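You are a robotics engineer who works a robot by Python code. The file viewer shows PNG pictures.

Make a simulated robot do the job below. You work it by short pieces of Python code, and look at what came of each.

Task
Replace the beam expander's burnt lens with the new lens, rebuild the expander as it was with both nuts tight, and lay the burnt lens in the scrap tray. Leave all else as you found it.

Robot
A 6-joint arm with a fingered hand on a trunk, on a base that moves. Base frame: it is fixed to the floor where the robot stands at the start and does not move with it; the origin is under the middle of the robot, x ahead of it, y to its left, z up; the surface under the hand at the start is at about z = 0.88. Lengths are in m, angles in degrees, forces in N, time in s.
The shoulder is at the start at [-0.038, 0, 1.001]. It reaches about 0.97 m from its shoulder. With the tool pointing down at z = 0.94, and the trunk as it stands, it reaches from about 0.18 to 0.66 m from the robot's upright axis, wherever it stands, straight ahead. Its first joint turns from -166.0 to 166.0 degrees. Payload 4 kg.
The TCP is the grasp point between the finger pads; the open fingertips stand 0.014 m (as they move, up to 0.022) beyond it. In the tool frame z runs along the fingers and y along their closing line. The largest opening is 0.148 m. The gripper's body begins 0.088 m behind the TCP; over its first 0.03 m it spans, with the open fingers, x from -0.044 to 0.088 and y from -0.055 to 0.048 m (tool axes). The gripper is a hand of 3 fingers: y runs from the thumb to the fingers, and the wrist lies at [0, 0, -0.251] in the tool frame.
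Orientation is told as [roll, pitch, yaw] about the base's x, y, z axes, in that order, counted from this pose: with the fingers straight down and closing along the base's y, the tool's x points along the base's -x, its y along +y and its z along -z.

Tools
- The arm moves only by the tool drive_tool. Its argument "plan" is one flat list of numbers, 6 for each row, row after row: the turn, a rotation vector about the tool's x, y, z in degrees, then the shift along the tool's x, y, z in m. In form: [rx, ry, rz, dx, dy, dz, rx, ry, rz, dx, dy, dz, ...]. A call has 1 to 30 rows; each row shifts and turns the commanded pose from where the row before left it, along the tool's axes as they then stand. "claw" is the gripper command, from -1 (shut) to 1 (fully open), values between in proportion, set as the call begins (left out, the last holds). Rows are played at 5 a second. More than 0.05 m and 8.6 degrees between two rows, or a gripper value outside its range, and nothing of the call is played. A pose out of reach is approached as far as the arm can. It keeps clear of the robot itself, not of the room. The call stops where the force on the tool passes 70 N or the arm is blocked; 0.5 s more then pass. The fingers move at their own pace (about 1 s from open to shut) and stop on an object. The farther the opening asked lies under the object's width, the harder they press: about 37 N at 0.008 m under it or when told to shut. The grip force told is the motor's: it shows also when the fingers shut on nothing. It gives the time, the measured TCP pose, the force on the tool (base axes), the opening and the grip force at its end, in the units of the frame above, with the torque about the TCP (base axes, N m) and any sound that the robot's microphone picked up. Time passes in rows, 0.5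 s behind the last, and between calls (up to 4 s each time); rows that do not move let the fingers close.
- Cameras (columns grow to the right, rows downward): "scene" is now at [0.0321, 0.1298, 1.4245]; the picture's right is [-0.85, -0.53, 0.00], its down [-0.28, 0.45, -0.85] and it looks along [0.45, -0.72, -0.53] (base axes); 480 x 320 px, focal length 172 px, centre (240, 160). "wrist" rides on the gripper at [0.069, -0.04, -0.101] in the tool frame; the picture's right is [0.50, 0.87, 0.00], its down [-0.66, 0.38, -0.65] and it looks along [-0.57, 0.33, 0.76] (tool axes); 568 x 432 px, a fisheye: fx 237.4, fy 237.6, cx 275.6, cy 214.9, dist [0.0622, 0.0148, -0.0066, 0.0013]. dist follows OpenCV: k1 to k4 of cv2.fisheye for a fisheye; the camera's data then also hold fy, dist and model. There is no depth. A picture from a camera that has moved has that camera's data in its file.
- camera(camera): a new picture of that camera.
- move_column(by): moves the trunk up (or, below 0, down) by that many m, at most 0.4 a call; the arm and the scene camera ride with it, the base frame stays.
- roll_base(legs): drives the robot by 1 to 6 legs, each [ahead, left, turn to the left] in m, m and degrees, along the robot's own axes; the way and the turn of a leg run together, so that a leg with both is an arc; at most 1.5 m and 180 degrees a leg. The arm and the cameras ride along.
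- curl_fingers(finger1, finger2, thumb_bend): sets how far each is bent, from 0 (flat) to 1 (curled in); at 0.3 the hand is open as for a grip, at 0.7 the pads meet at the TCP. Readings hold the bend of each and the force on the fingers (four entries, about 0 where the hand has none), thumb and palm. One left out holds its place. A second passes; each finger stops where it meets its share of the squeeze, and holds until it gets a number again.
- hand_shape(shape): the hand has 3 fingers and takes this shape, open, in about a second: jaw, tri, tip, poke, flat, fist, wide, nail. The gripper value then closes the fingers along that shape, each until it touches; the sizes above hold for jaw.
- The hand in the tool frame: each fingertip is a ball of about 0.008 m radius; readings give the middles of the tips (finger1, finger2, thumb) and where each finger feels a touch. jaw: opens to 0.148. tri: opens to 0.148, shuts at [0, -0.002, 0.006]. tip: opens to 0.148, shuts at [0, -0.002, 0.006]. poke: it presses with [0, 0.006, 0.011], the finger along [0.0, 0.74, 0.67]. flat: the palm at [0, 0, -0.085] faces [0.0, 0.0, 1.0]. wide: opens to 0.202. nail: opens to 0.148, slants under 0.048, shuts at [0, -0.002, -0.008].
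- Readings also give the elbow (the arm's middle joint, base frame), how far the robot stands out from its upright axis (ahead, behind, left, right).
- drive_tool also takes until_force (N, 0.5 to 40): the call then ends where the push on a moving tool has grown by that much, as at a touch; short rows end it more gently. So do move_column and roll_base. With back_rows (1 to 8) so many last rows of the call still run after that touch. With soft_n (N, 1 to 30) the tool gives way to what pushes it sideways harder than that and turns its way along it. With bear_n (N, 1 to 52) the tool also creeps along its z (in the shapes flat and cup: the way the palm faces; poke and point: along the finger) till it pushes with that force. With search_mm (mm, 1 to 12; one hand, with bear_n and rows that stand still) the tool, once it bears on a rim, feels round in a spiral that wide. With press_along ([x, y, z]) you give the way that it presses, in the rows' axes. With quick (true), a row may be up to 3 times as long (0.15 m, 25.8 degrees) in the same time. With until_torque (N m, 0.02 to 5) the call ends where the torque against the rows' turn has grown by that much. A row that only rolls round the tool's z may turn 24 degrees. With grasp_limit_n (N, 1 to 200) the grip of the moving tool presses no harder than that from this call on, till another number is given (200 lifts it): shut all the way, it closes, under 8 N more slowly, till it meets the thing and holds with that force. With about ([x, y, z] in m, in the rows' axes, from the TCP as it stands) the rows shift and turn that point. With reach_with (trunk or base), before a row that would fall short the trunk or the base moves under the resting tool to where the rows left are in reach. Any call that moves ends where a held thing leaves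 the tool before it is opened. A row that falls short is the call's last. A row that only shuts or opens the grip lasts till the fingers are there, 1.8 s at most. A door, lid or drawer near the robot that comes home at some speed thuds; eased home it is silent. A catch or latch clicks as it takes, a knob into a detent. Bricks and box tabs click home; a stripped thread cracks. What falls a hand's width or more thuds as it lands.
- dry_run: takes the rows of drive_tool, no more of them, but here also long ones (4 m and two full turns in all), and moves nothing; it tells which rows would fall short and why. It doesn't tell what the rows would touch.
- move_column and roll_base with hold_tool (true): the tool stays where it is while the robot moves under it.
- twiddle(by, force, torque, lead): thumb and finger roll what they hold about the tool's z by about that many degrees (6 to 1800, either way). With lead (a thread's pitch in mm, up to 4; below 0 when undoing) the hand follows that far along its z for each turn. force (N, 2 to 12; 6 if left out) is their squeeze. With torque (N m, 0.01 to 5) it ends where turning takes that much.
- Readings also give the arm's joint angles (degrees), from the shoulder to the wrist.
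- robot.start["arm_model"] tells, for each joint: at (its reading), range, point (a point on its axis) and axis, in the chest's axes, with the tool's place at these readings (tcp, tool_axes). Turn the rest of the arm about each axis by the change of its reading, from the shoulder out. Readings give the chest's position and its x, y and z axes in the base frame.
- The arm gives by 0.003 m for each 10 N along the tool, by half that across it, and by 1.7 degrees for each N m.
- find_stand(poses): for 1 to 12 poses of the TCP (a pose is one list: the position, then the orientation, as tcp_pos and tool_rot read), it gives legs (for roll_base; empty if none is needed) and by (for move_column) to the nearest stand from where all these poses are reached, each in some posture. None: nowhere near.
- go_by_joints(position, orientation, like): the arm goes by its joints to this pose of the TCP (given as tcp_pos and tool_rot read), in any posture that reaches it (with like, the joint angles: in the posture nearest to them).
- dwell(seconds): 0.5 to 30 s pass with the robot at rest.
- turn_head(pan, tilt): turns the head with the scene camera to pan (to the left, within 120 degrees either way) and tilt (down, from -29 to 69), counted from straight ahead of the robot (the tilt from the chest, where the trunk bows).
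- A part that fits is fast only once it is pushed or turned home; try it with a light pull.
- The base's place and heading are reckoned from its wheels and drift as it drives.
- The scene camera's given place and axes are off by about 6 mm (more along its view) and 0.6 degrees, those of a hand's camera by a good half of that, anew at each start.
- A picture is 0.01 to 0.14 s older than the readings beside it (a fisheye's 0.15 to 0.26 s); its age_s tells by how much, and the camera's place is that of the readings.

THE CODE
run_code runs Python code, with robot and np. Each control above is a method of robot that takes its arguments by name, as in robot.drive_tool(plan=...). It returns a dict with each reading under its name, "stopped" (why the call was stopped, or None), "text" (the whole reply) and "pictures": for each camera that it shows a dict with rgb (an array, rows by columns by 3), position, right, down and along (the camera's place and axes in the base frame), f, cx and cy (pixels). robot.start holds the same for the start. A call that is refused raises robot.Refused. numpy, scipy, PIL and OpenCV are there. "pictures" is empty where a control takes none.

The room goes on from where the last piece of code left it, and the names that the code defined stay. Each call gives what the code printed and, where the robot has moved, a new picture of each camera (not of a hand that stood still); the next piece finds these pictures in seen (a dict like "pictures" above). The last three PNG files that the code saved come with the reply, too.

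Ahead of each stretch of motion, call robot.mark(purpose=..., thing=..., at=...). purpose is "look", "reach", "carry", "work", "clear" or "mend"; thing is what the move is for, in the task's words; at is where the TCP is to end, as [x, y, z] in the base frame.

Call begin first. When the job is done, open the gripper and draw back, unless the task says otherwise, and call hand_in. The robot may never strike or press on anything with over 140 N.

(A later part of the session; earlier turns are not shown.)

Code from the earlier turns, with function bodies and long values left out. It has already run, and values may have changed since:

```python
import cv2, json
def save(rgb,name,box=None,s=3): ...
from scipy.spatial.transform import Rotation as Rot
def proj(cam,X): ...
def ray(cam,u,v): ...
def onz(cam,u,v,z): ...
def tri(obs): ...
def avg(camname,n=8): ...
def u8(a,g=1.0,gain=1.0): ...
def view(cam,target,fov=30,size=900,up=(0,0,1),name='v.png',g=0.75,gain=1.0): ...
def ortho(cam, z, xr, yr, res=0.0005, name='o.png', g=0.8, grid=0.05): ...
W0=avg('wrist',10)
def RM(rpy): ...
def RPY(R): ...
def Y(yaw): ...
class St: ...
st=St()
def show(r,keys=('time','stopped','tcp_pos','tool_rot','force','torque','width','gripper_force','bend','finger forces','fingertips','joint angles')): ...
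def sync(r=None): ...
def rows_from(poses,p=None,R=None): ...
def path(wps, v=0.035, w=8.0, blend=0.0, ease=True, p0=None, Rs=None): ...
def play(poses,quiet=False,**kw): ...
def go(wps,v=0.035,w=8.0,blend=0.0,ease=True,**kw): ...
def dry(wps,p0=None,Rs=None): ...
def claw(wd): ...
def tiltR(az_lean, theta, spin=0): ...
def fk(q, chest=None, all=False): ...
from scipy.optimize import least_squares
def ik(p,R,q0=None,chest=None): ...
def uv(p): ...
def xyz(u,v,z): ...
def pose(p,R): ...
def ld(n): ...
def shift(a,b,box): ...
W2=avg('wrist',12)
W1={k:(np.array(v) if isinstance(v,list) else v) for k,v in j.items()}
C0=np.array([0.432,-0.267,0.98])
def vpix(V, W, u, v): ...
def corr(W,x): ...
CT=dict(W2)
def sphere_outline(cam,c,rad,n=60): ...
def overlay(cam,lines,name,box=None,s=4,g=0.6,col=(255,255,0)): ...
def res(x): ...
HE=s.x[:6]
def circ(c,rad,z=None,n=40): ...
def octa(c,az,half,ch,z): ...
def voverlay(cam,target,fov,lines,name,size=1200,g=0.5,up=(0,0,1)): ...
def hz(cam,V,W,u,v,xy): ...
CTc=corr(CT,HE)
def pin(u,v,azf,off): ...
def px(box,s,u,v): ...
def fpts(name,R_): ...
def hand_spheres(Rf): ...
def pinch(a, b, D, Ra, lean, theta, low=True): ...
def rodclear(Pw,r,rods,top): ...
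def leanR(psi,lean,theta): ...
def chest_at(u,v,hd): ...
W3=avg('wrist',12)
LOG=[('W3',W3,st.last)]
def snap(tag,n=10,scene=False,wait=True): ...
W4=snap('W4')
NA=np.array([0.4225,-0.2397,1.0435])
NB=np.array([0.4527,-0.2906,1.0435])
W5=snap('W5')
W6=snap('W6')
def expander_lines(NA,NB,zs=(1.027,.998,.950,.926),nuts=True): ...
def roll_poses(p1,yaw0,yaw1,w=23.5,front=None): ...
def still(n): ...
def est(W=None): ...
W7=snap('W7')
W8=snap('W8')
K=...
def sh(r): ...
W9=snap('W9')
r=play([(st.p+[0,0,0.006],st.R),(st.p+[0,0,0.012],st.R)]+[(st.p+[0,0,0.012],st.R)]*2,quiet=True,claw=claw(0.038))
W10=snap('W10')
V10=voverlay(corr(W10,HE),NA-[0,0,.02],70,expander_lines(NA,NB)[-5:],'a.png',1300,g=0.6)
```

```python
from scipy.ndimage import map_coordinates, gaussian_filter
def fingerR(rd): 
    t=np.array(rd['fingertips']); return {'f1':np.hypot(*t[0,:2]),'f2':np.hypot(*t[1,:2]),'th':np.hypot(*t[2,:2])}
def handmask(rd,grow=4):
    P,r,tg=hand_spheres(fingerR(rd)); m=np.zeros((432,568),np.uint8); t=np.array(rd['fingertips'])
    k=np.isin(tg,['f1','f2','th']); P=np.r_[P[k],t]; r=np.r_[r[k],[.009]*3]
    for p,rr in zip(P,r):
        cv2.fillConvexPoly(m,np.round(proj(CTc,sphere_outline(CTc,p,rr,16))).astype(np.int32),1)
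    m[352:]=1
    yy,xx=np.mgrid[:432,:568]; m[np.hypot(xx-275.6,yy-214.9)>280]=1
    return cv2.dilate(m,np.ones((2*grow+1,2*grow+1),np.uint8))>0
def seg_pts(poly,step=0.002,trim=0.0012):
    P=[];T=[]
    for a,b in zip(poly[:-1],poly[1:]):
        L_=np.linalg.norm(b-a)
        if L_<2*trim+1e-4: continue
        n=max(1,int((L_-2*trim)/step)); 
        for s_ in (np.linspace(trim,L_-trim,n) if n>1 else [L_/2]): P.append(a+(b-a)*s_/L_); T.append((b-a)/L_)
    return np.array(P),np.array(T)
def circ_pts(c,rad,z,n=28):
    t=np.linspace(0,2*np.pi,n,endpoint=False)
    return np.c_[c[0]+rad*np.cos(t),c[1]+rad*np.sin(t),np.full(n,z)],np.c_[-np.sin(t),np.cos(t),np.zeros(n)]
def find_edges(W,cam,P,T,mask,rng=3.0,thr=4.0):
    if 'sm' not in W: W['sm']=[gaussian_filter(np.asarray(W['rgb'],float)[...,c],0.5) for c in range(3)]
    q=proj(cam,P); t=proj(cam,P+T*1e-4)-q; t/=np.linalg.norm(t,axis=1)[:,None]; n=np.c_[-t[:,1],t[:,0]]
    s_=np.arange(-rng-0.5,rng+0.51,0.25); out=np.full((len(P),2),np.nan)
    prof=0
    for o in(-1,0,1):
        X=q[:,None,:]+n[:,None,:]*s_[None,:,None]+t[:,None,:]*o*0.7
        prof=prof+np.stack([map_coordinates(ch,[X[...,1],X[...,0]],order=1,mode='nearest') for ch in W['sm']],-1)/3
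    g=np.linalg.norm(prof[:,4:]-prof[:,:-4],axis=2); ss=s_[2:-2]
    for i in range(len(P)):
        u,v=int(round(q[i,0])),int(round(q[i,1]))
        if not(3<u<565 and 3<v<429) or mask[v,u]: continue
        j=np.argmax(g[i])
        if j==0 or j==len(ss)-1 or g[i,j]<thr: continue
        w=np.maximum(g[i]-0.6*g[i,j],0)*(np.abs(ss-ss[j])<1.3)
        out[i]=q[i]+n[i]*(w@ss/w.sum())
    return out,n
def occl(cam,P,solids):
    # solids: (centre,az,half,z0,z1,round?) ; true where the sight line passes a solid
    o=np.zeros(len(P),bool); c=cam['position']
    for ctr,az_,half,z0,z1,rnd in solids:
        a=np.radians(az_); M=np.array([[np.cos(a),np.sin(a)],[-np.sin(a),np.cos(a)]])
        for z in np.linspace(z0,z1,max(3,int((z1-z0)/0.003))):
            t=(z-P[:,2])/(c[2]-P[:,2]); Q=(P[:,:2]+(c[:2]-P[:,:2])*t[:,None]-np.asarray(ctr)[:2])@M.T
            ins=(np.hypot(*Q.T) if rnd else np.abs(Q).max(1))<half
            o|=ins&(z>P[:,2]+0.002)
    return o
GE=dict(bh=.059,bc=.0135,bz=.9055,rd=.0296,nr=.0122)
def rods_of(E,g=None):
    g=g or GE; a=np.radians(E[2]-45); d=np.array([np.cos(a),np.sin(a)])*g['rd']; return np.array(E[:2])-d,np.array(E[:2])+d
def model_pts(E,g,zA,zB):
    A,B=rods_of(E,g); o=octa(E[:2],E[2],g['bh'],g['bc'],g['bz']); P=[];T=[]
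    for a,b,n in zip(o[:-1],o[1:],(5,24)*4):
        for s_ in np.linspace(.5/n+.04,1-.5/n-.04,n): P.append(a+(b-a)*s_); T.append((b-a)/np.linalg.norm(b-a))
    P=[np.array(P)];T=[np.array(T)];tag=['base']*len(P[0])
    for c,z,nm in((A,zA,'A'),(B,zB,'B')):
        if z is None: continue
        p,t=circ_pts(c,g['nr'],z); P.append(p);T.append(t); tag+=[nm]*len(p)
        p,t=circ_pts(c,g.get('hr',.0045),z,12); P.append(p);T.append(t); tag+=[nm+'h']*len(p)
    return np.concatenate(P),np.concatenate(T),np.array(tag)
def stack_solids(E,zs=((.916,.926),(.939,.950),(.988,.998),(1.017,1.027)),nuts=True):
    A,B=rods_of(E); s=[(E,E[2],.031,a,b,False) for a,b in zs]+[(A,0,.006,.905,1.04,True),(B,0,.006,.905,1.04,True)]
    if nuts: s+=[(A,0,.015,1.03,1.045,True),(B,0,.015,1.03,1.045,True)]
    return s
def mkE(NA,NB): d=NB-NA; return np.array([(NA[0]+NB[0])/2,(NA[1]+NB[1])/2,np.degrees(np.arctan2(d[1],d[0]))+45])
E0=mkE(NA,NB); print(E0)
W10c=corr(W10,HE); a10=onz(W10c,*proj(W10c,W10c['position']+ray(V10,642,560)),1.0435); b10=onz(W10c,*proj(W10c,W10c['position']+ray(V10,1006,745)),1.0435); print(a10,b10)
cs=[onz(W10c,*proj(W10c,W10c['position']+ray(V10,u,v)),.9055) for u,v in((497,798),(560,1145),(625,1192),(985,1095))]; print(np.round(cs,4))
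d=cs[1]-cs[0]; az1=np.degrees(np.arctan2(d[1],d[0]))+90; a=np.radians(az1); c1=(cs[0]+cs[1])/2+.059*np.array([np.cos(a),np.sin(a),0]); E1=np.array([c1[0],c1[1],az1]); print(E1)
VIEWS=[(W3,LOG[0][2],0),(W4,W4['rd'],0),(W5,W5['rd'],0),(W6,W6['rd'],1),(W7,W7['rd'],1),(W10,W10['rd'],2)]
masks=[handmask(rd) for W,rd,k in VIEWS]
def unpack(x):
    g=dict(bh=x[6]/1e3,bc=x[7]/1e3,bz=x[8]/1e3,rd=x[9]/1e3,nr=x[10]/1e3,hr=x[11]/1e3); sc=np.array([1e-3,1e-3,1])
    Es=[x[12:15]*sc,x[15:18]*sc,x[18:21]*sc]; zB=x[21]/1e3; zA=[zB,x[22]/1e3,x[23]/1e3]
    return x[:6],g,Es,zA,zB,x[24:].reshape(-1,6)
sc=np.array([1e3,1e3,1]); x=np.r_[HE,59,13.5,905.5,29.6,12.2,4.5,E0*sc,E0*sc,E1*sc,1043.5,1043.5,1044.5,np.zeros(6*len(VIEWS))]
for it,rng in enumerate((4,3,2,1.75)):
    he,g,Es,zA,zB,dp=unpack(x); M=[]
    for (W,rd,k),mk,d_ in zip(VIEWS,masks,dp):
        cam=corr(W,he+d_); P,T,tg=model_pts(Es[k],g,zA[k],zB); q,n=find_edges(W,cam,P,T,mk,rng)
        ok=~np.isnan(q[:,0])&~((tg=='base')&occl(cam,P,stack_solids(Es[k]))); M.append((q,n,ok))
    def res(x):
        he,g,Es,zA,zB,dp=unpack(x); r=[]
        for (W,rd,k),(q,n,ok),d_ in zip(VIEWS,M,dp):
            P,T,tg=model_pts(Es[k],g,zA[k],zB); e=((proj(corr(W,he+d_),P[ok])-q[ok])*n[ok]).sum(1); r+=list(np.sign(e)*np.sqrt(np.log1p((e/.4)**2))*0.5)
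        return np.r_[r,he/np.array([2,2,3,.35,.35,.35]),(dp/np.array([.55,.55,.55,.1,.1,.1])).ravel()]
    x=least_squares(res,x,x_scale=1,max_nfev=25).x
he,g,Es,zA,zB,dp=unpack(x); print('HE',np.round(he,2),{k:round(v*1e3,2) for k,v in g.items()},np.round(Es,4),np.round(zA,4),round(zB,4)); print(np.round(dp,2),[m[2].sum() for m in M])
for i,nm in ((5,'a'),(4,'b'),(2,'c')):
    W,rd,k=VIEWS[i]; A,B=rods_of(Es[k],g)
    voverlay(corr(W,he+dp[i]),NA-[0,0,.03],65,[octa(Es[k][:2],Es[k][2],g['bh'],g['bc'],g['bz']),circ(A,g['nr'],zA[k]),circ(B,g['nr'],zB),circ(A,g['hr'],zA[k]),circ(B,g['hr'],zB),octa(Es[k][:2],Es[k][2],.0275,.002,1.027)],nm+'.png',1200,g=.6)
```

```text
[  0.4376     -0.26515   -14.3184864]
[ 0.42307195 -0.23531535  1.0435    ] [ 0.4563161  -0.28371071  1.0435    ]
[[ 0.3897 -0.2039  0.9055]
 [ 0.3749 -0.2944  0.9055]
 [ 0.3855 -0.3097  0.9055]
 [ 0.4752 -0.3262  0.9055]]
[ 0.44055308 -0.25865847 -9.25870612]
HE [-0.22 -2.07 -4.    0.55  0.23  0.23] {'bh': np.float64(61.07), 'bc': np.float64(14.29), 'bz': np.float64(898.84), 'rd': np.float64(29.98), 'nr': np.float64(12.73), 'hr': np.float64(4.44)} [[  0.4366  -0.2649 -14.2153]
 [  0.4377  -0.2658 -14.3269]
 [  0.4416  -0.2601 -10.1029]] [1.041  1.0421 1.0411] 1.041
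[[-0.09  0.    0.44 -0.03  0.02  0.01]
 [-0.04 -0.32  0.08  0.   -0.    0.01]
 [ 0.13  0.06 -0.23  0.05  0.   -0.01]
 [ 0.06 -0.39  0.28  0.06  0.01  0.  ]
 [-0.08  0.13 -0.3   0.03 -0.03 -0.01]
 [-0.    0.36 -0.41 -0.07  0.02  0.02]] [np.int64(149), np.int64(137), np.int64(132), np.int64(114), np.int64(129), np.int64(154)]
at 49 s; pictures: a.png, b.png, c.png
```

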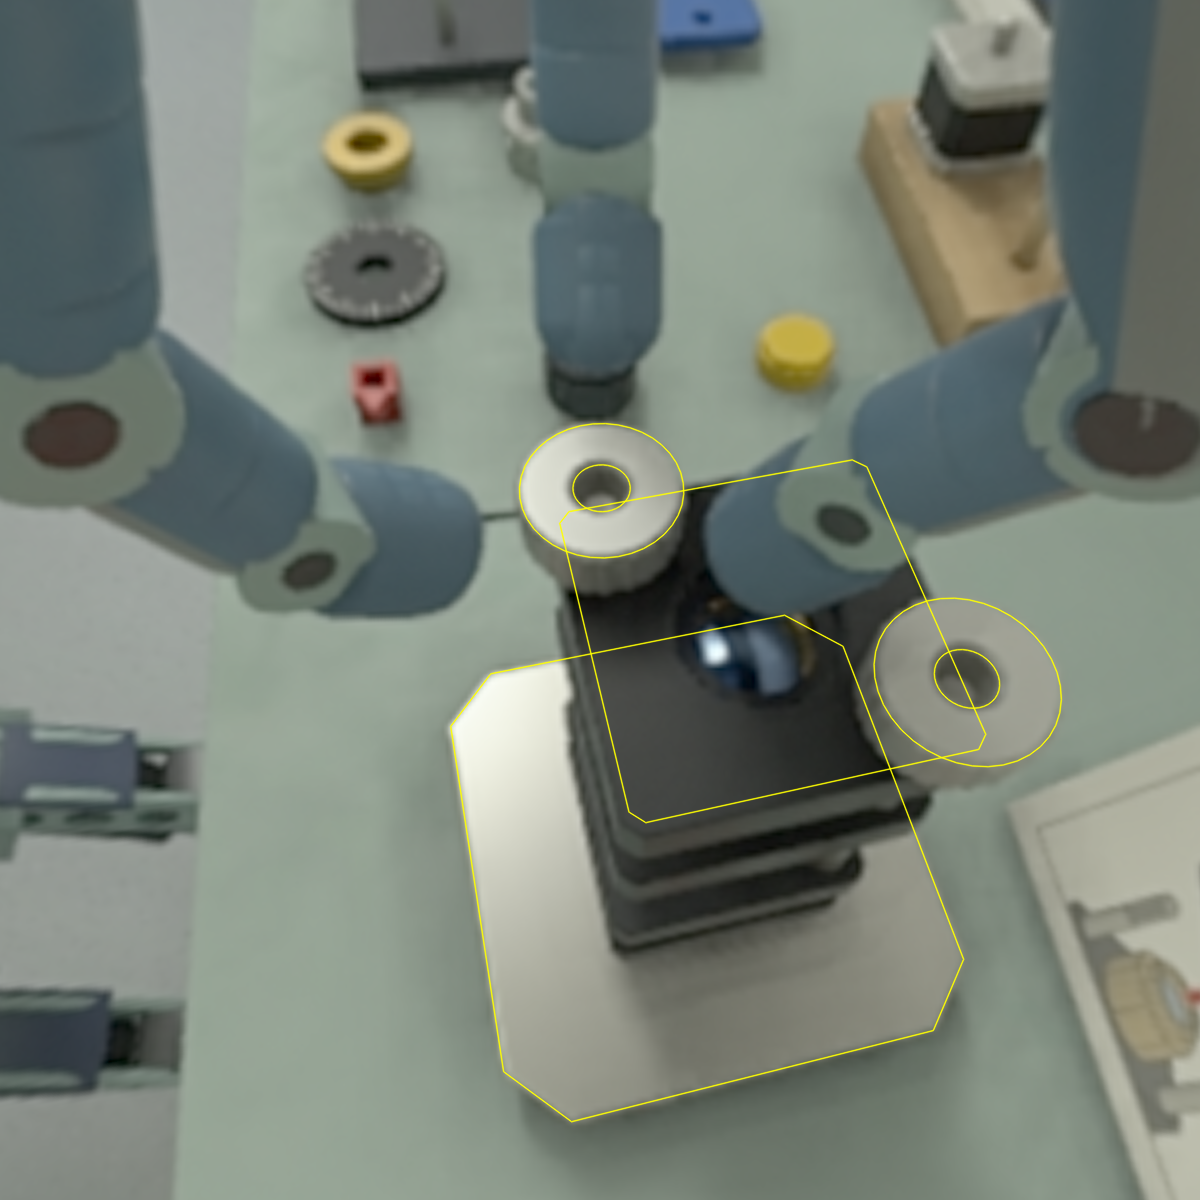

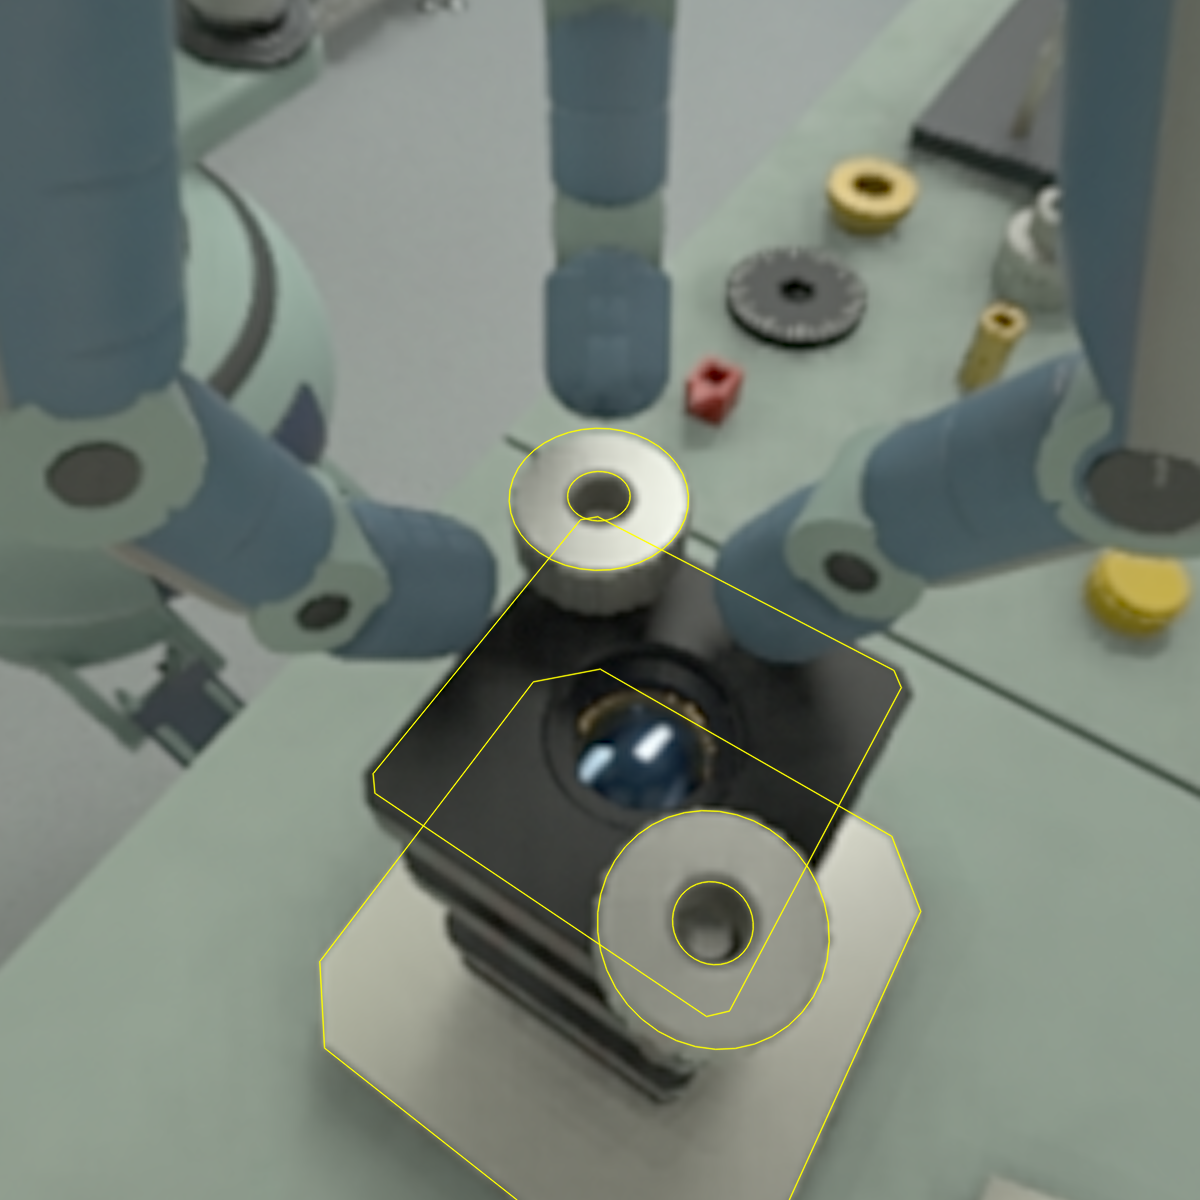

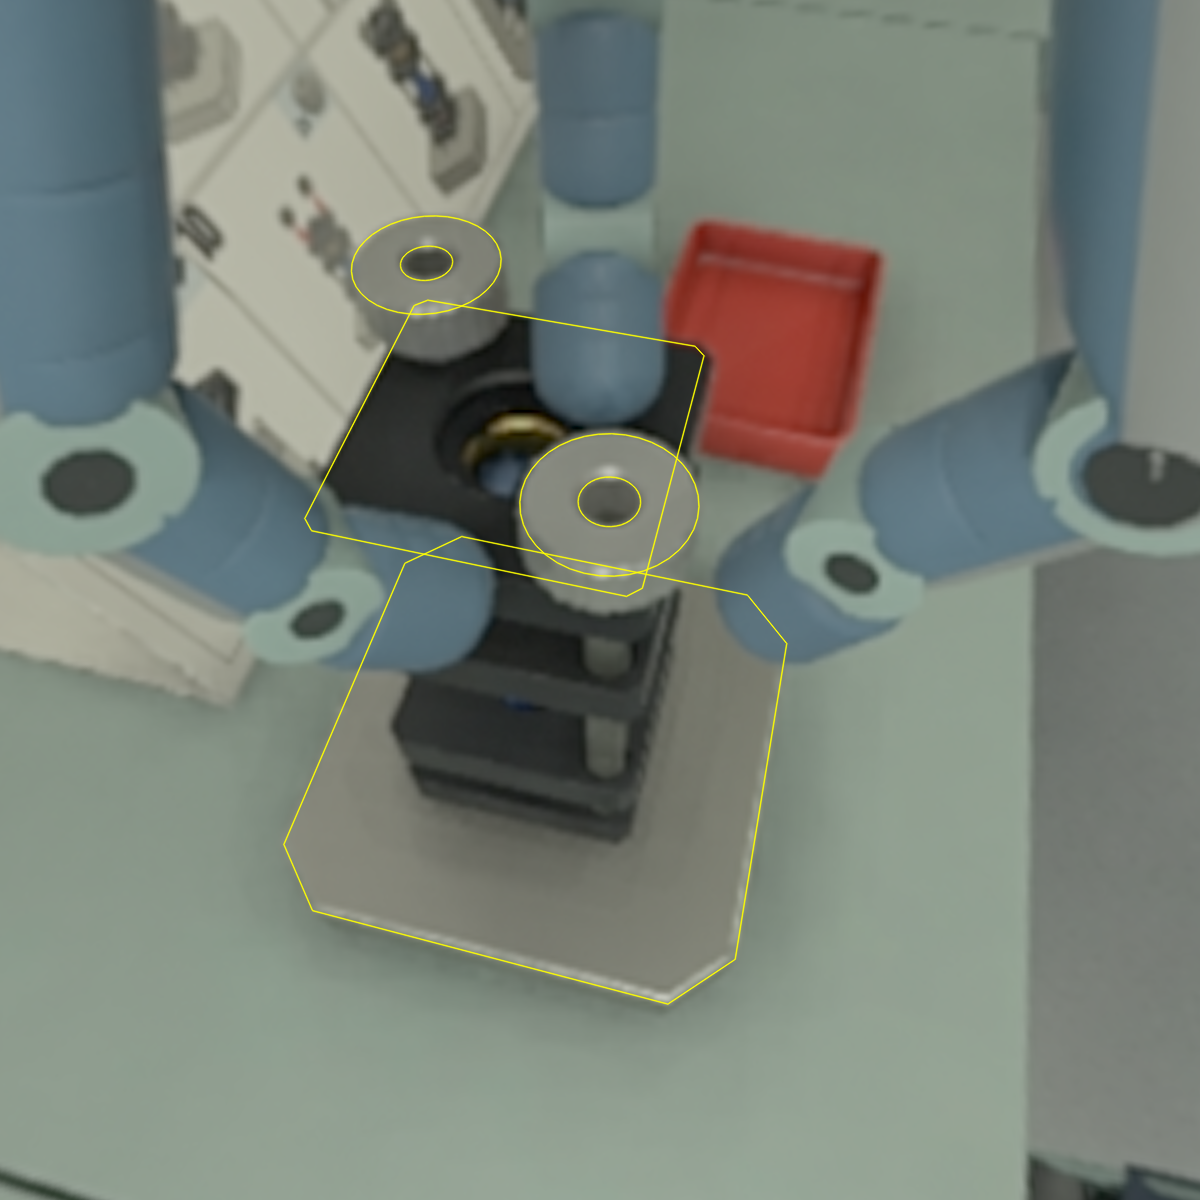

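```python
rdW1=dict(robot.start); rdW2=LOG[0][2]
VIEWS=[(W3,LOG[0][2],0),(W4,W4['rd'],0),(W5,W5['rd'],0),(W6,W6['rd'],1),(W7,W7['rd'],1),(W10,W10['rd'],2),(W0,robot.start,3),(W1,rdW1,3),(W2,rdW2,3)]
masks=[handmask(rd) for W,rd,k in VIEWS]
def unpack(x):
    g=dict(bh=x[6]/1e3,bc=x[7]/1e3,bz=x[8]/1e3,rd=x[9]/1e3,nr=x[10]/1e3,hr=x[11]/1e3); sc=np.array([1e-3,1e-3,1])
    Es=[x[12:15]*sc,x[15:18]*sc,x[18:21]*sc,x[24:27]*sc]; zB=x[21]/1e3; zA=[zB,x[22]/1e3,x[23]/1e3,zB]
    return x[:6],g,Es,zA,zB,x[27:].reshape(-1,6)
x=np.r_[x[:24],x[12:15]+[-2,1.5,0],x[24:60],np.zeros(18)]
for it,rng in enumerate((4,3,2,1.75)):
    he,g,Es,zA,zB,dp=unpack(x); M=[]
    for (W,rd,k),mk,d_ in zip(VIEWS,masks,dp):
        cam=corr(W,he+d_); P,T,tg=model_pts(Es[k],g,zA[k],zB); q,n=find_edges(W,cam,P,T,mk,rng)
        ok=~np.isnan(q[:,0])&~((tg=='base')&occl(cam,P,stack_solids(Es[k]))); M.append((q,n,ok))
    def res(x):
        he,g,Es,zA,zB,dp=unpack(x); r=[]
        for (W,rd,k),(q,n,ok),d_ in zip(VIEWS,M,dp):
            P,T,tg=model_pts(Es[k],g,zA[k],zB); e=((proj(corr(W,he+d_),P[ok])-q[ok])*n[ok]).sum(1); r+=list(np.sign(e)*np.sqrt(np.log1p((e/.4)**2))*0.5)
        return np.r_[r,he/np.array([2,2,3,.35,.35,.35]),(dp/np.array([.55,.55,.55,.1,.1,.1])).ravel()]
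    x=least_squares(res,x,x_scale=1,max_nfev=25).x
he,g,Es,zA,zB,dp=unpack(x); print('HE',np.round(he,2),{k:round(v*1e3,2) for k,v in g.items()},np.round(Es,4),np.round(zA,4),round(zB,4)); print(np.round(dp,2),[m[2].sum() for m in M])
CT2=corr(CT,he); print(CT2['position'])
for W,nm in ((W5,'a'),(W8,'b')):
    c=dict(CT2); c['rgb']=W['rgb']
    overlay(c,[sphere_outline(c,t,0.008) for t in W['rd']['fingertips']]+[(sphere_outline(c,t,0.0005),(255,0,0)) for t in (W['rd'].get('touch') or []) if isinstance(t,(list,tuple))],nm+'.png',(190,140,370,290),7)
W,rd,k=VIEWS[6]; A,B=rods_of(Es[k],g)
voverlay(corr(W,he+dp[6]),C0,56,[octa(Es[k][:2],Es[k][2],g['bh'],g['bc'],g['bz']),circ(A,g['nr'],zA[k]),circ(B,g['nr'],zB),circ(A,g['nr'],zB-.010)]+[octa(Es[k][:2],Es[k][2],.0285,.002,z) for z in (1.025,.996,.946,.922)],'c.png',1400,g=.5);
```

```text
HE [-0.12 -1.54 -3.04  0.49  0.39  0.04] {'bh': np.float64(59.92), 'bc': np.float64(14.04), 'bz': np.float64(903.42), 'rd': np.float64(29.47), 'nr': np.float64(12.55), 'hr': np.float64(4.31)} [[  0.4369  -0.2642 -13.9506]
 [  0.4372  -0.2653 -14.0695]
 [  0.4409  -0.2598  -9.865 ]
 [  0.435   -0.263  -13.9858]] [1.0427 1.0437 1.0427 1.0427] 1.0427
[[-0.03 -0.41  0.75 -0.03  0.01  0.01]
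 [-0.09 -0.42  0.22 -0.01 -0.    0.01]
 [ 0.13  0.17 -0.2   0.04  0.   -0.01]
 [-0.29 -0.35  0.21  0.06 -0.03 -0.01]
 [-0.21  0.48 -0.19  0.03 -0.03 -0.01]
 [-0.    0.33 -0.39 -0.06  0.01  0.01]
 [ 0.01 -0.28 -0.14  0.03  0.01  0.01]
 [ 0.3   0.08 -0.29  0.01  0.06 -0.01]
 [ 0.18  0.29 -0.07 -0.04  0.    0.01]] [np.int64(147), np.int64(135), np.int64(132), np.int64(114), np.int64(127), np.int64(150), np.int64(136), np.int64(117), np.int64(145)]
[ 0.07195094 -0.04168379 -0.10229276]
at 49 s; pictures: a.png, b.png, c.png
```

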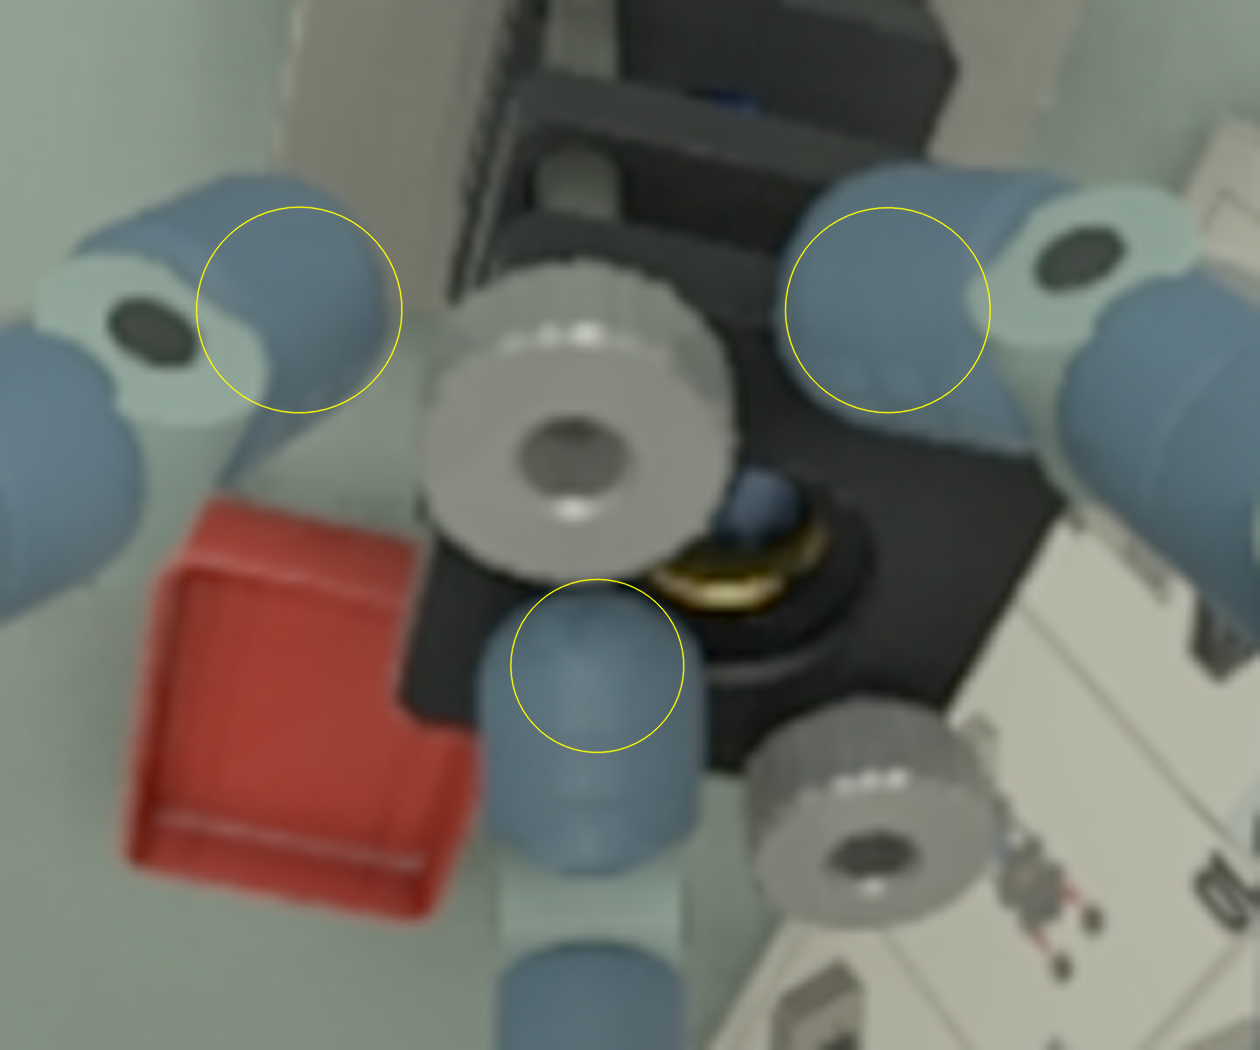

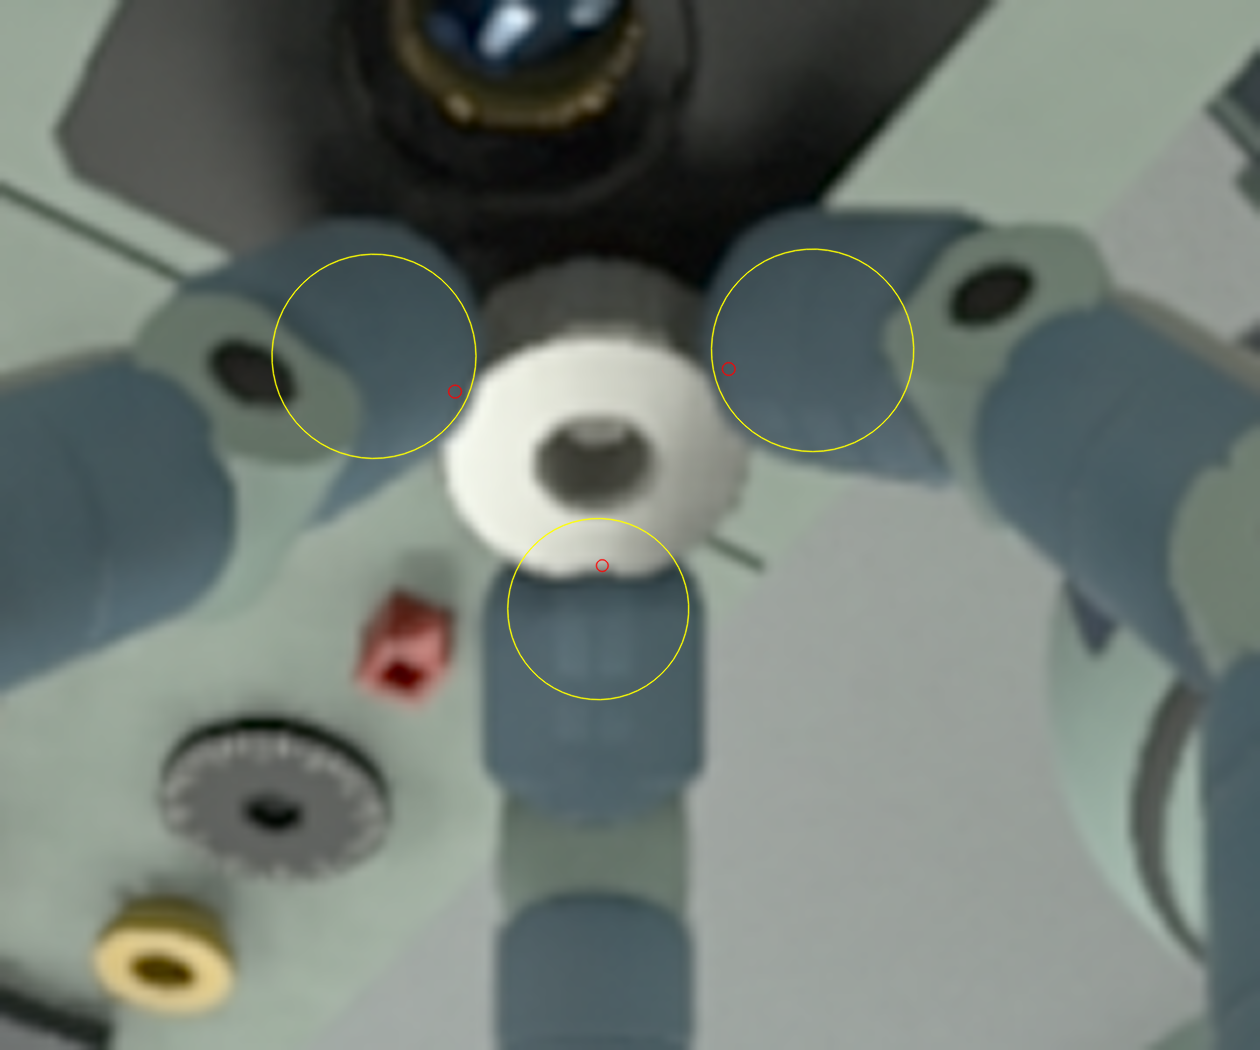

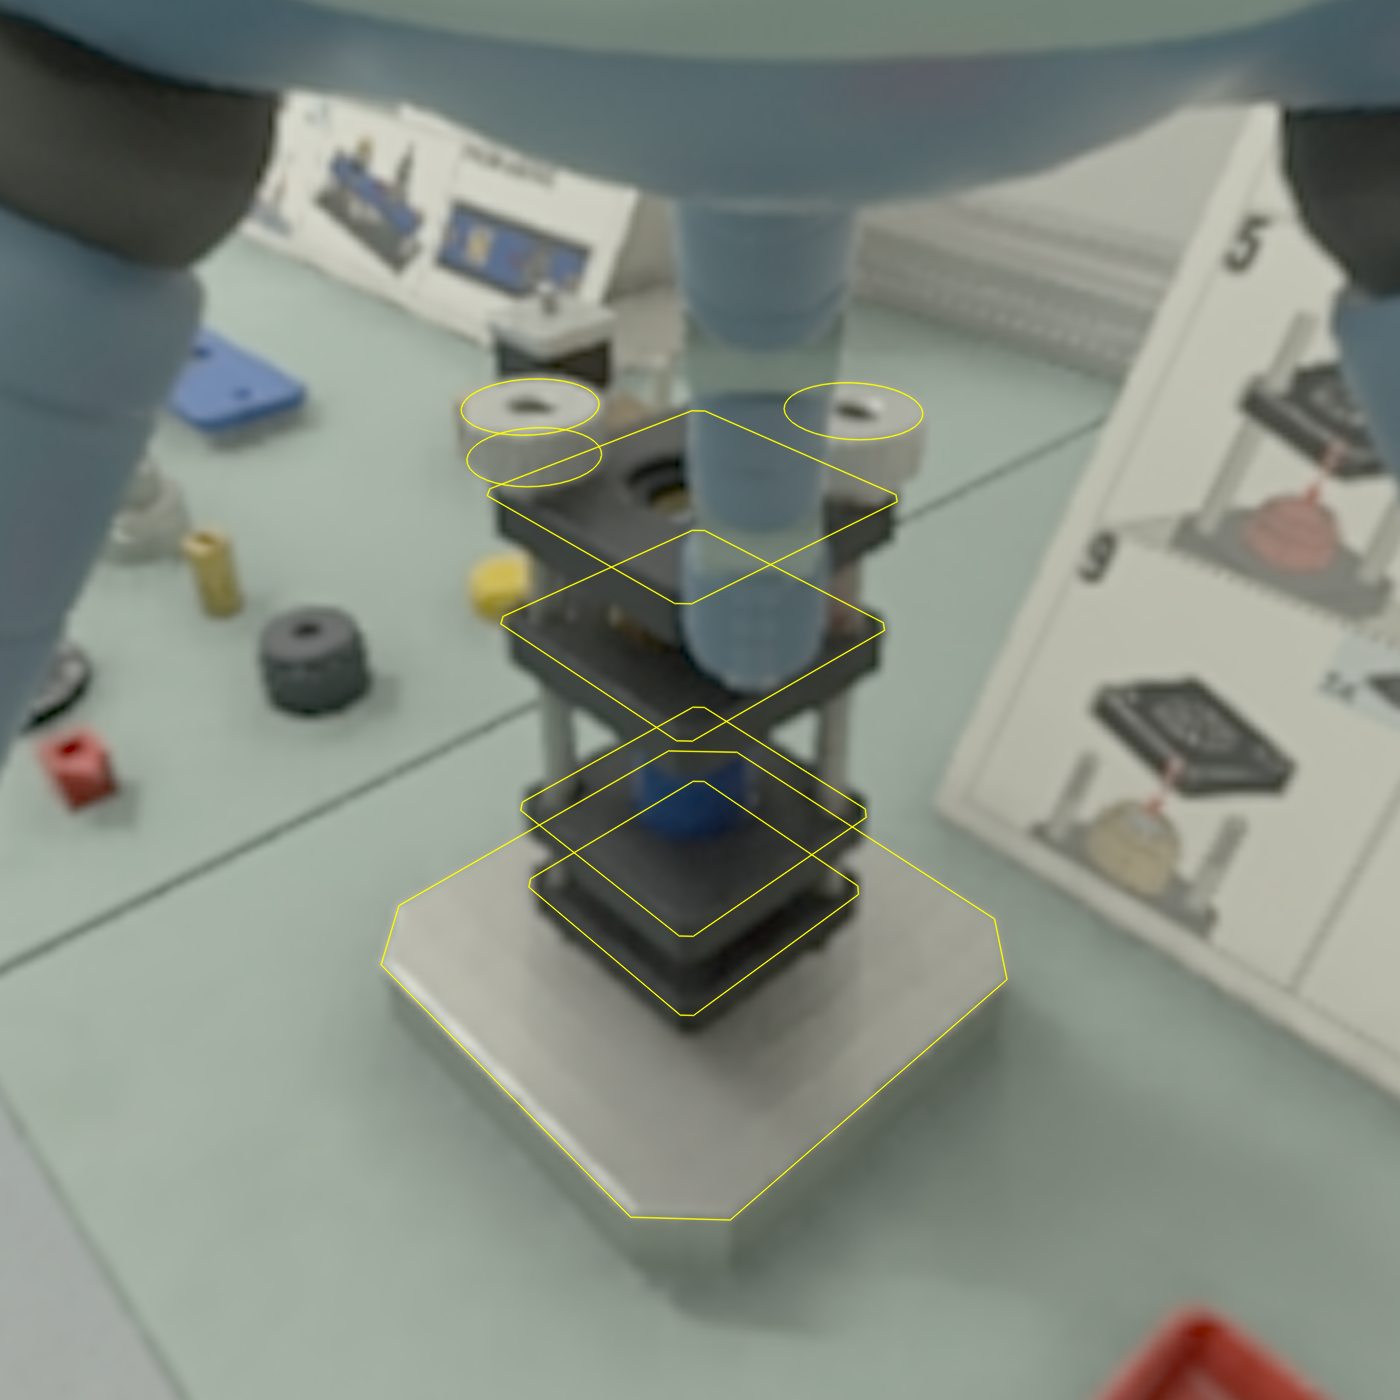

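```python
HE=he.copy(); CTc=corr(CT,HE); GE=dict(g); E=Es[2].copy(); ZN=1.0427
A,B=rods_of(E); print(A,B)
def locate(W,E,zA=None,zB=None,solids=None,freez=False,rngs=(5,3,2,1.75),verbose=True):
    # expander pose (and nut heights) as this one picture sees it
    mk=handmask(W['rd']); cam=corr(W,HE); sc=np.array([1e-3,1e-3,1]); x=np.r_[E/sc,0,0,0,0,0]
    def up(x):
        c=dict(cam); Rr=Rot.from_rotvec(np.radians([x[4],x[5],0])).as_matrix(); c['position']=cam['position']+[0,0,x[3]/1e3]
        for k in('right','down','along'): c[k]=Rr@cam[k]
        return c,x[:3]*sc,(None if zA is None else zA+x[6]/1e3),(None if zB is None else zB+x[7]/1e3)
    for rng in rngs:
        c,E_,a,b=up(x); P,T,tg=model_pts(E_,GE,a,b); q,n=find_edges(W,c,P,T,mk,rng)
        ok=~np.isnan(q[:,0])&~((tg=='base')&occl(c,P,stack_solids(E_) if solids is None else solids))
        def res(x):
            c,E_,a,b=up(x); P=model_pts(E_,GE,a,b)[0]; e=((proj(c,P[ok])-q[ok])*n[ok]).sum(1); fz=np.broadcast_to(freez,2)
            return np.r_[np.sign(e)*np.sqrt(np.log1p((e/.4)**2))*.5,x[3]/.6,x[4:6]/.1,x[6:8]/np.where(fz,5,.1)]
        x=least_squares(res,x).x
    c,E_,a,b=up(x)
    if verbose: print('E',np.round(E_,4),'dz,tilt',np.round(x[3:6],2),'zA,zB',a and round(a,4),b and round(b,4),'n',ok.sum())
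    return E_,a,b,c
robot.mark(purpose='mend',thing='first nut of the beam expander',at=[float(A[0]),float(A[1]),1.043])
ps=roll_poses([A[0],A[1]-0.0005,1.0585],38,-282,front=3); n=len(ps)
ps=[(p-[0,0,0.015*np.clip((i-n+6)/5,0,1)],R) for i,(p,R) in enumerate(ps)]
r=play(ps,quiet=True); sh(r)
W11=snap('W11'); print('est',est(W11),'cmd',st.p)
E_,a,b,c=locate(W11,E,ZN,ZN,freez=(True,False)); print(rods_of(E_))
```

```text
[ 0.42389788 -0.23566418] [ 0.45781466 -0.28386034]
Traceback (most recent call last):
  File "code34", line 24, in <module>
    r=play(ps,quiet=True); sh(r)
  File "code5", line 45, in play
    r=robot.drive_tool(plan=rows_from(ch),**kw); st.last=r
Refused: row 11 steps farther than a row can; nothing moved
at 49 s; pictures: scene, wrist
```

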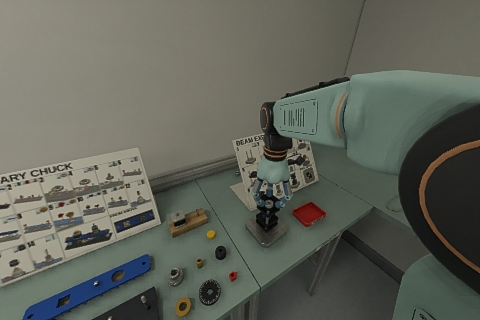

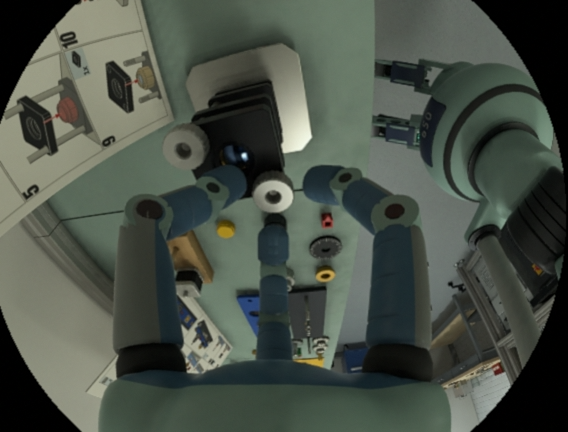

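```python
ps=roll_poses([A[0],A[1]-0.0005,1.0585],38,-282,front=4); n=len(ps)
ps=[(p-[0,0,0.015*(i+1)/n],R) for i,(p,R) in enumerate(ps)]
r=play(ps,quiet=True); sh(r)
W11=snap('W11'); print('est',est(W11),'cmd',st.p)
E_,a,b,c=locate(W11,E,ZN,ZN,freez=(True,False)); print(rods_of(E_))
```

```text
time=52.4 | stopped=None | tcp_pos=[0.4235, -0.2345, 1.0441] | tool_rot=[0.1, 0.2, 78.2] | force=[-0.5, -0.3, -1.1] | torque=[0.02, -0.02, 0.0] | width=0.0374 | finger forces=[0.1, 0.1, 0.0, 0.1, 0.0, 0.1] | fingertips=[[0.0235, 0.0143, 0.0064], [-0.0232, 0.0126, 0.0056], [-0.0003, -0.0274, 0.0054]] | joint angles=[17.4, -5.5, 0.0, 103.5, 3.4, 71.1, 158.7]
est [ 0.42367261 -0.23425986  1.0433763 ] cmd [ 0.42389788 -0.23616418  1.0435    ]
E [ 0.4419 -0.2609 -9.4376] dz,tilt [ 0.35  0.   -0.02] zA,zB 1.0443 1.0427 n 119
(array([ 0.42477833, -0.23690042]), array([ 0.45905376, -0.28484219]))
at 53 s; pictures: scene, wrist
```

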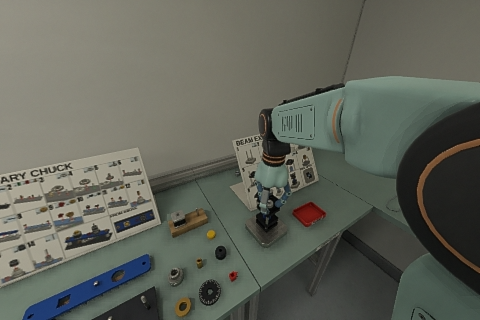

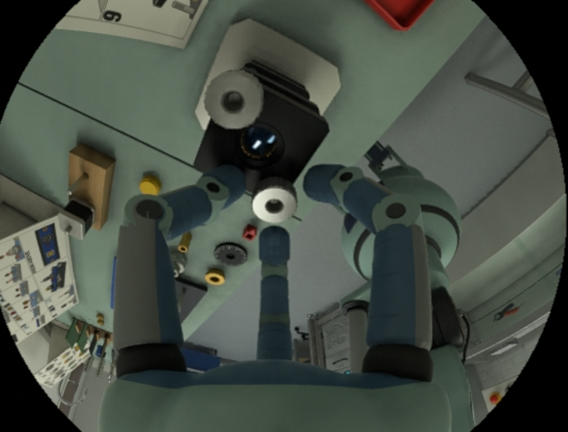

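```python
p=st.p+[0.0007,-0.0022,-0.0003]
r=play([(p,st.R)]*2,quiet=True); 
r=play(still(2),quiet=True,claw=-1,grasp_limit_n=18); sh(r)
W12=snap('W12'); sh(st.last); print(st.last['touch'],st.last['gripper_force']); print('est',est(W12),'cmd',st.p)
E_,a,b,c=locate(W12,E,ZN,ZN,freez=(True,False)); print(rods_of(E_))
save(u8(W12['rgb'],.6),'a.png',(190,140,370,290),7)
```

```text
time=54.8 | stopped=None | tcp_pos=[0.4242, -0.2373, 1.0419] | tool_rot=[-0.1, 0.2, 78.1] | force=[0.3, -1.1, -0.5] | mean force=[0.32, -0.31, 0.52] | torque=[0.0, -0.02, 0.02] | width=0.0222 | finger forces=[15.5, 16.1, 0.0, 0.0, 18.2, 0.1] | fingertips=[[0.0152, 0.0093, 0.0056], [-0.0163, 0.009, 0.0051], [-0.0005, -0.0177, 0.0052]] | joint angles=[17.6, -5.0, 0.0, 103.2, 3.4, 70.9, 158.5]
time=55.3 | stopped=None | tcp_pos=[0.4242, -0.2373, 1.042] | tool_rot=[-0.1, 0.2, 78.1] | force=[0.4, -1.2, 0.2] | mean force=[0.42, -0.72, -0.26] | torque=[-0.01, -0.06, -0.03] | width=0.0222 | finger forces=[15.4, 16.1, 0.1, 0.0, 18.1, 0.1] | fingertips=[[0.0152, 0.0093, 0.0056], [-0.0163, 0.009, 0.0051], [-0.0005, -0.0177, 0.0052]] | joint angles=[17.6, -5.0, 0.0, 103.2, 3.5, 70.9, 158.5]
[[0.0109, 0.0063, 0.0045], [-0.0114, 0.006, 0.005], [-0.0011, -0.0124, 0.0064]] 18.5
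est [ 0.4249949  -0.23710817  1.04240904] cmd [ 0.42459788 -0.23836418  1.0432    ]
E [ 0.4424 -0.2605 -9.3539] dz,tilt [-0.59  0.06 -0.02] zA,zB 1.0429 1.0427 n 107
(array([ 0.42521753, -0.23654576]), array([ 0.45956288, -0.28443745]))
at 55 s; pictures: scene, wrist, a.png
```

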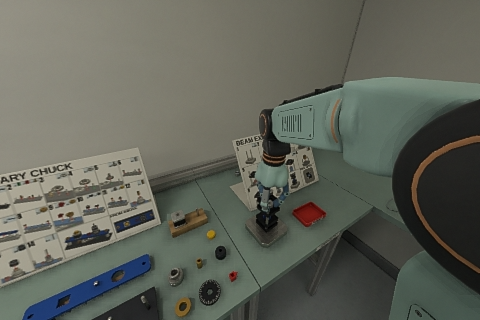

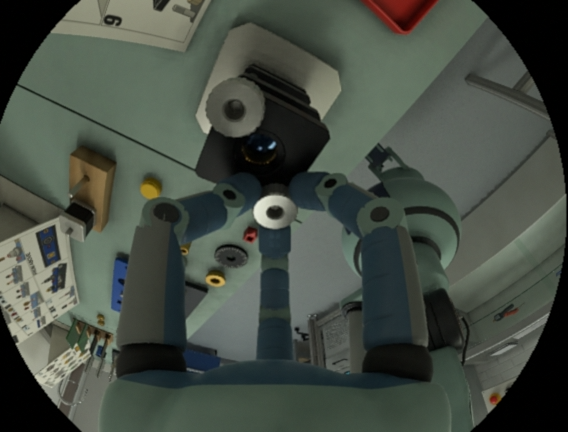

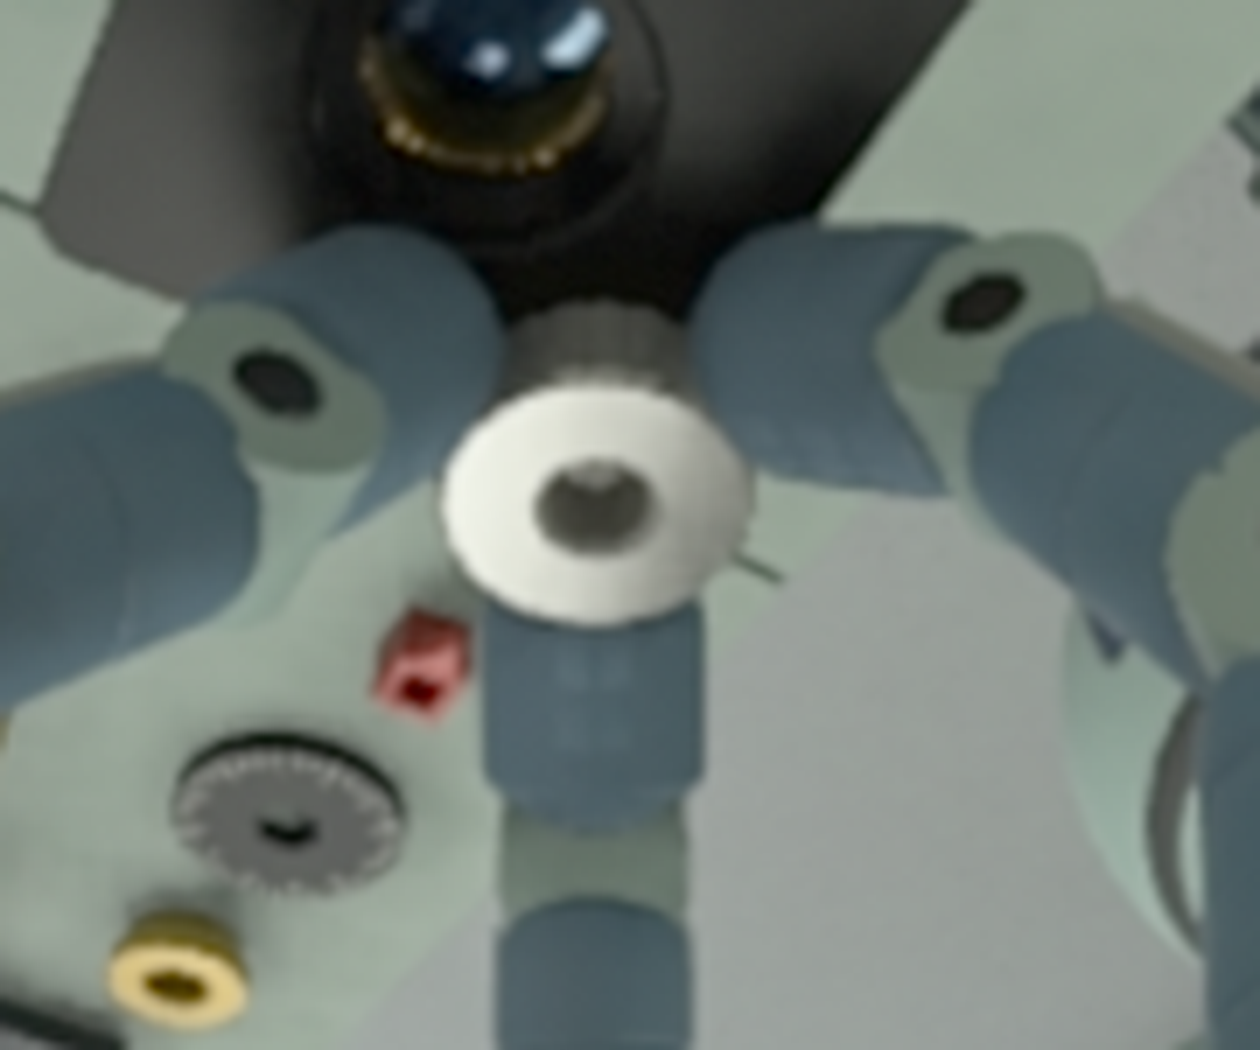

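```python
def polar(r):
    t=np.array(r['fingertips']); return ' '.join('R%.1f a%+.0f z%.1f'%(np.hypot(*p[:2])*1e3,(np.degrees(np.arctan2(p[1],p[0]))-a+180)%360-180,p[2]*1e3) for p,a in zip(t,(30,150,270)))
def line(r): print('t',r['time'],r['stopped'],'p',r['tcp_pos'],'rot',r['tool_rot'],'F',r.get('mean force',r['force']),'T',r['torque'],'ff',[r['finger forces'][i] for i in(0,1,4)],'|',polar(r))
robot.mark(purpose='work',thing='first nut of the beam expander',at=[float(x) for x in st.p])
yaw=-282
for i in range(3):
    r=play([(st.p,Y(yaw+k*5)) for k in (1,2,3)],quiet=True); yaw+=15; line(r)
    if abs(r['torque'][2])>0.35 or np.hypot(*r['force'][:2])>5: break
```

```text
t 56.4 None p [0.424, -0.2375, 1.042] rot [-0.3, 0.2, 93.4] F [1.9, -1.8, -0.8] T [0.02, -0.05, -0.18] ff [14.4, 15.9, 18.4] | R17.4 a+11 z5.1 R18.6 a+13 z5.5 R17.7 a-2 z5.2
t 57.5 None p [0.424, -0.237, 1.0424] rot [-0.2, 0.2, 107.7] F [1.5, 3.3, -0.5] T [-0.03, -0.02, -0.23] ff [18.0, 17.2, 16.4] | R17.9 a+11 z4.5 R17.6 a+15 z4.9 R17.7 a-2 z5.2
t 58.7 None p [0.4226, -0.2349, 1.0443] rot [0.0, 0.2, 123.1] F [1.2, 8.7, 0.2] T [0.03, -0.01, -0.07] ff [10.8, 11.5, 11.1] | R14.3 a-80 z-2.7 R15.0 a-44 z2.2 R7.9 a+8 z1.3
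at 59 s; pictures: scene, wrist
```

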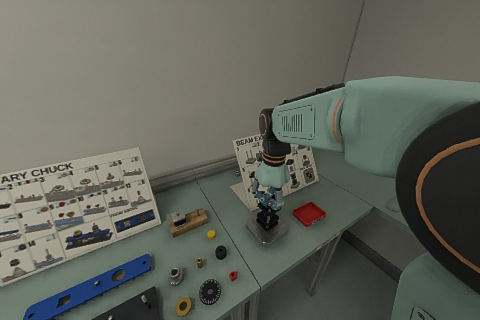

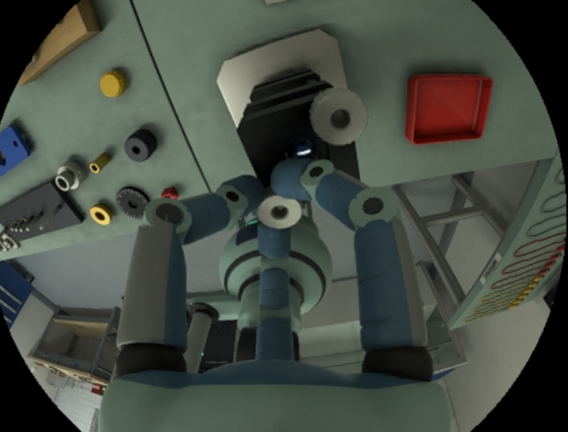

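```python
robot.mark(purpose='mend',thing='first nut of the beam expander',at=[float(x) for x in st.p])
r=play(still(2),quiet=True,claw=claw(0.036),grasp_limit_n=6); line(r)
W13=snap('W13'); line(st.last); print('est',est(W13),'cmd',st.p)
E_,a,b,c=locate(W13,E,ZN,ZN,freez=(True,False),rngs=(8,5,3,2,1.75)); A_,B_=rods_of(E_); print(A_,B_)
voverlay(c,NA-[0,0,.03],65,[octa(E_[:2],E_[2],GE['bh'],GE['bc'],GE['bz']),circ(A_,GE['nr'],a),circ(B_,GE['nr'],b)],'a.png',1200,g=.6);
```

```text
t 60.4 None p [0.4242, -0.2354, 1.0431] rot [0.0, 0.2, 123.1] F [2.38, 3.76, 1.66] T [0.03, 0.01, 0.01] ff [0.0, 0.0, 0.0] | R27.8 a+1 z6.1 R27.9 a-1 z6.1 R26.8 a-0 z5.6
t 60.9 None p [0.4243, -0.2354, 1.0431] rot [0.0, 0.2, 123.1] F [-0.19, -0.08, 0.1] T [-0.01, 0.0, -0.02] ff [0.0, 0.0, 0.0] | R26.6 a+1 z6.1 R27.9 a-1 z6.1 R26.8 a-0 z5.6
est [ 0.42371724 -0.23521975  1.04311425] cmd [ 0.42459788 -0.23836418  1.0432    ]
E [ 0.4403 -0.2602 -8.7416] dz,tilt [ 0.13  0.06 -0.06] zA,zB 1.0425 1.0427 n 118
[ 0.4229107 -0.2364765] [ 0.4577659  -0.28399842]
at 61 s; pictures: scene, wrist, a.png
```

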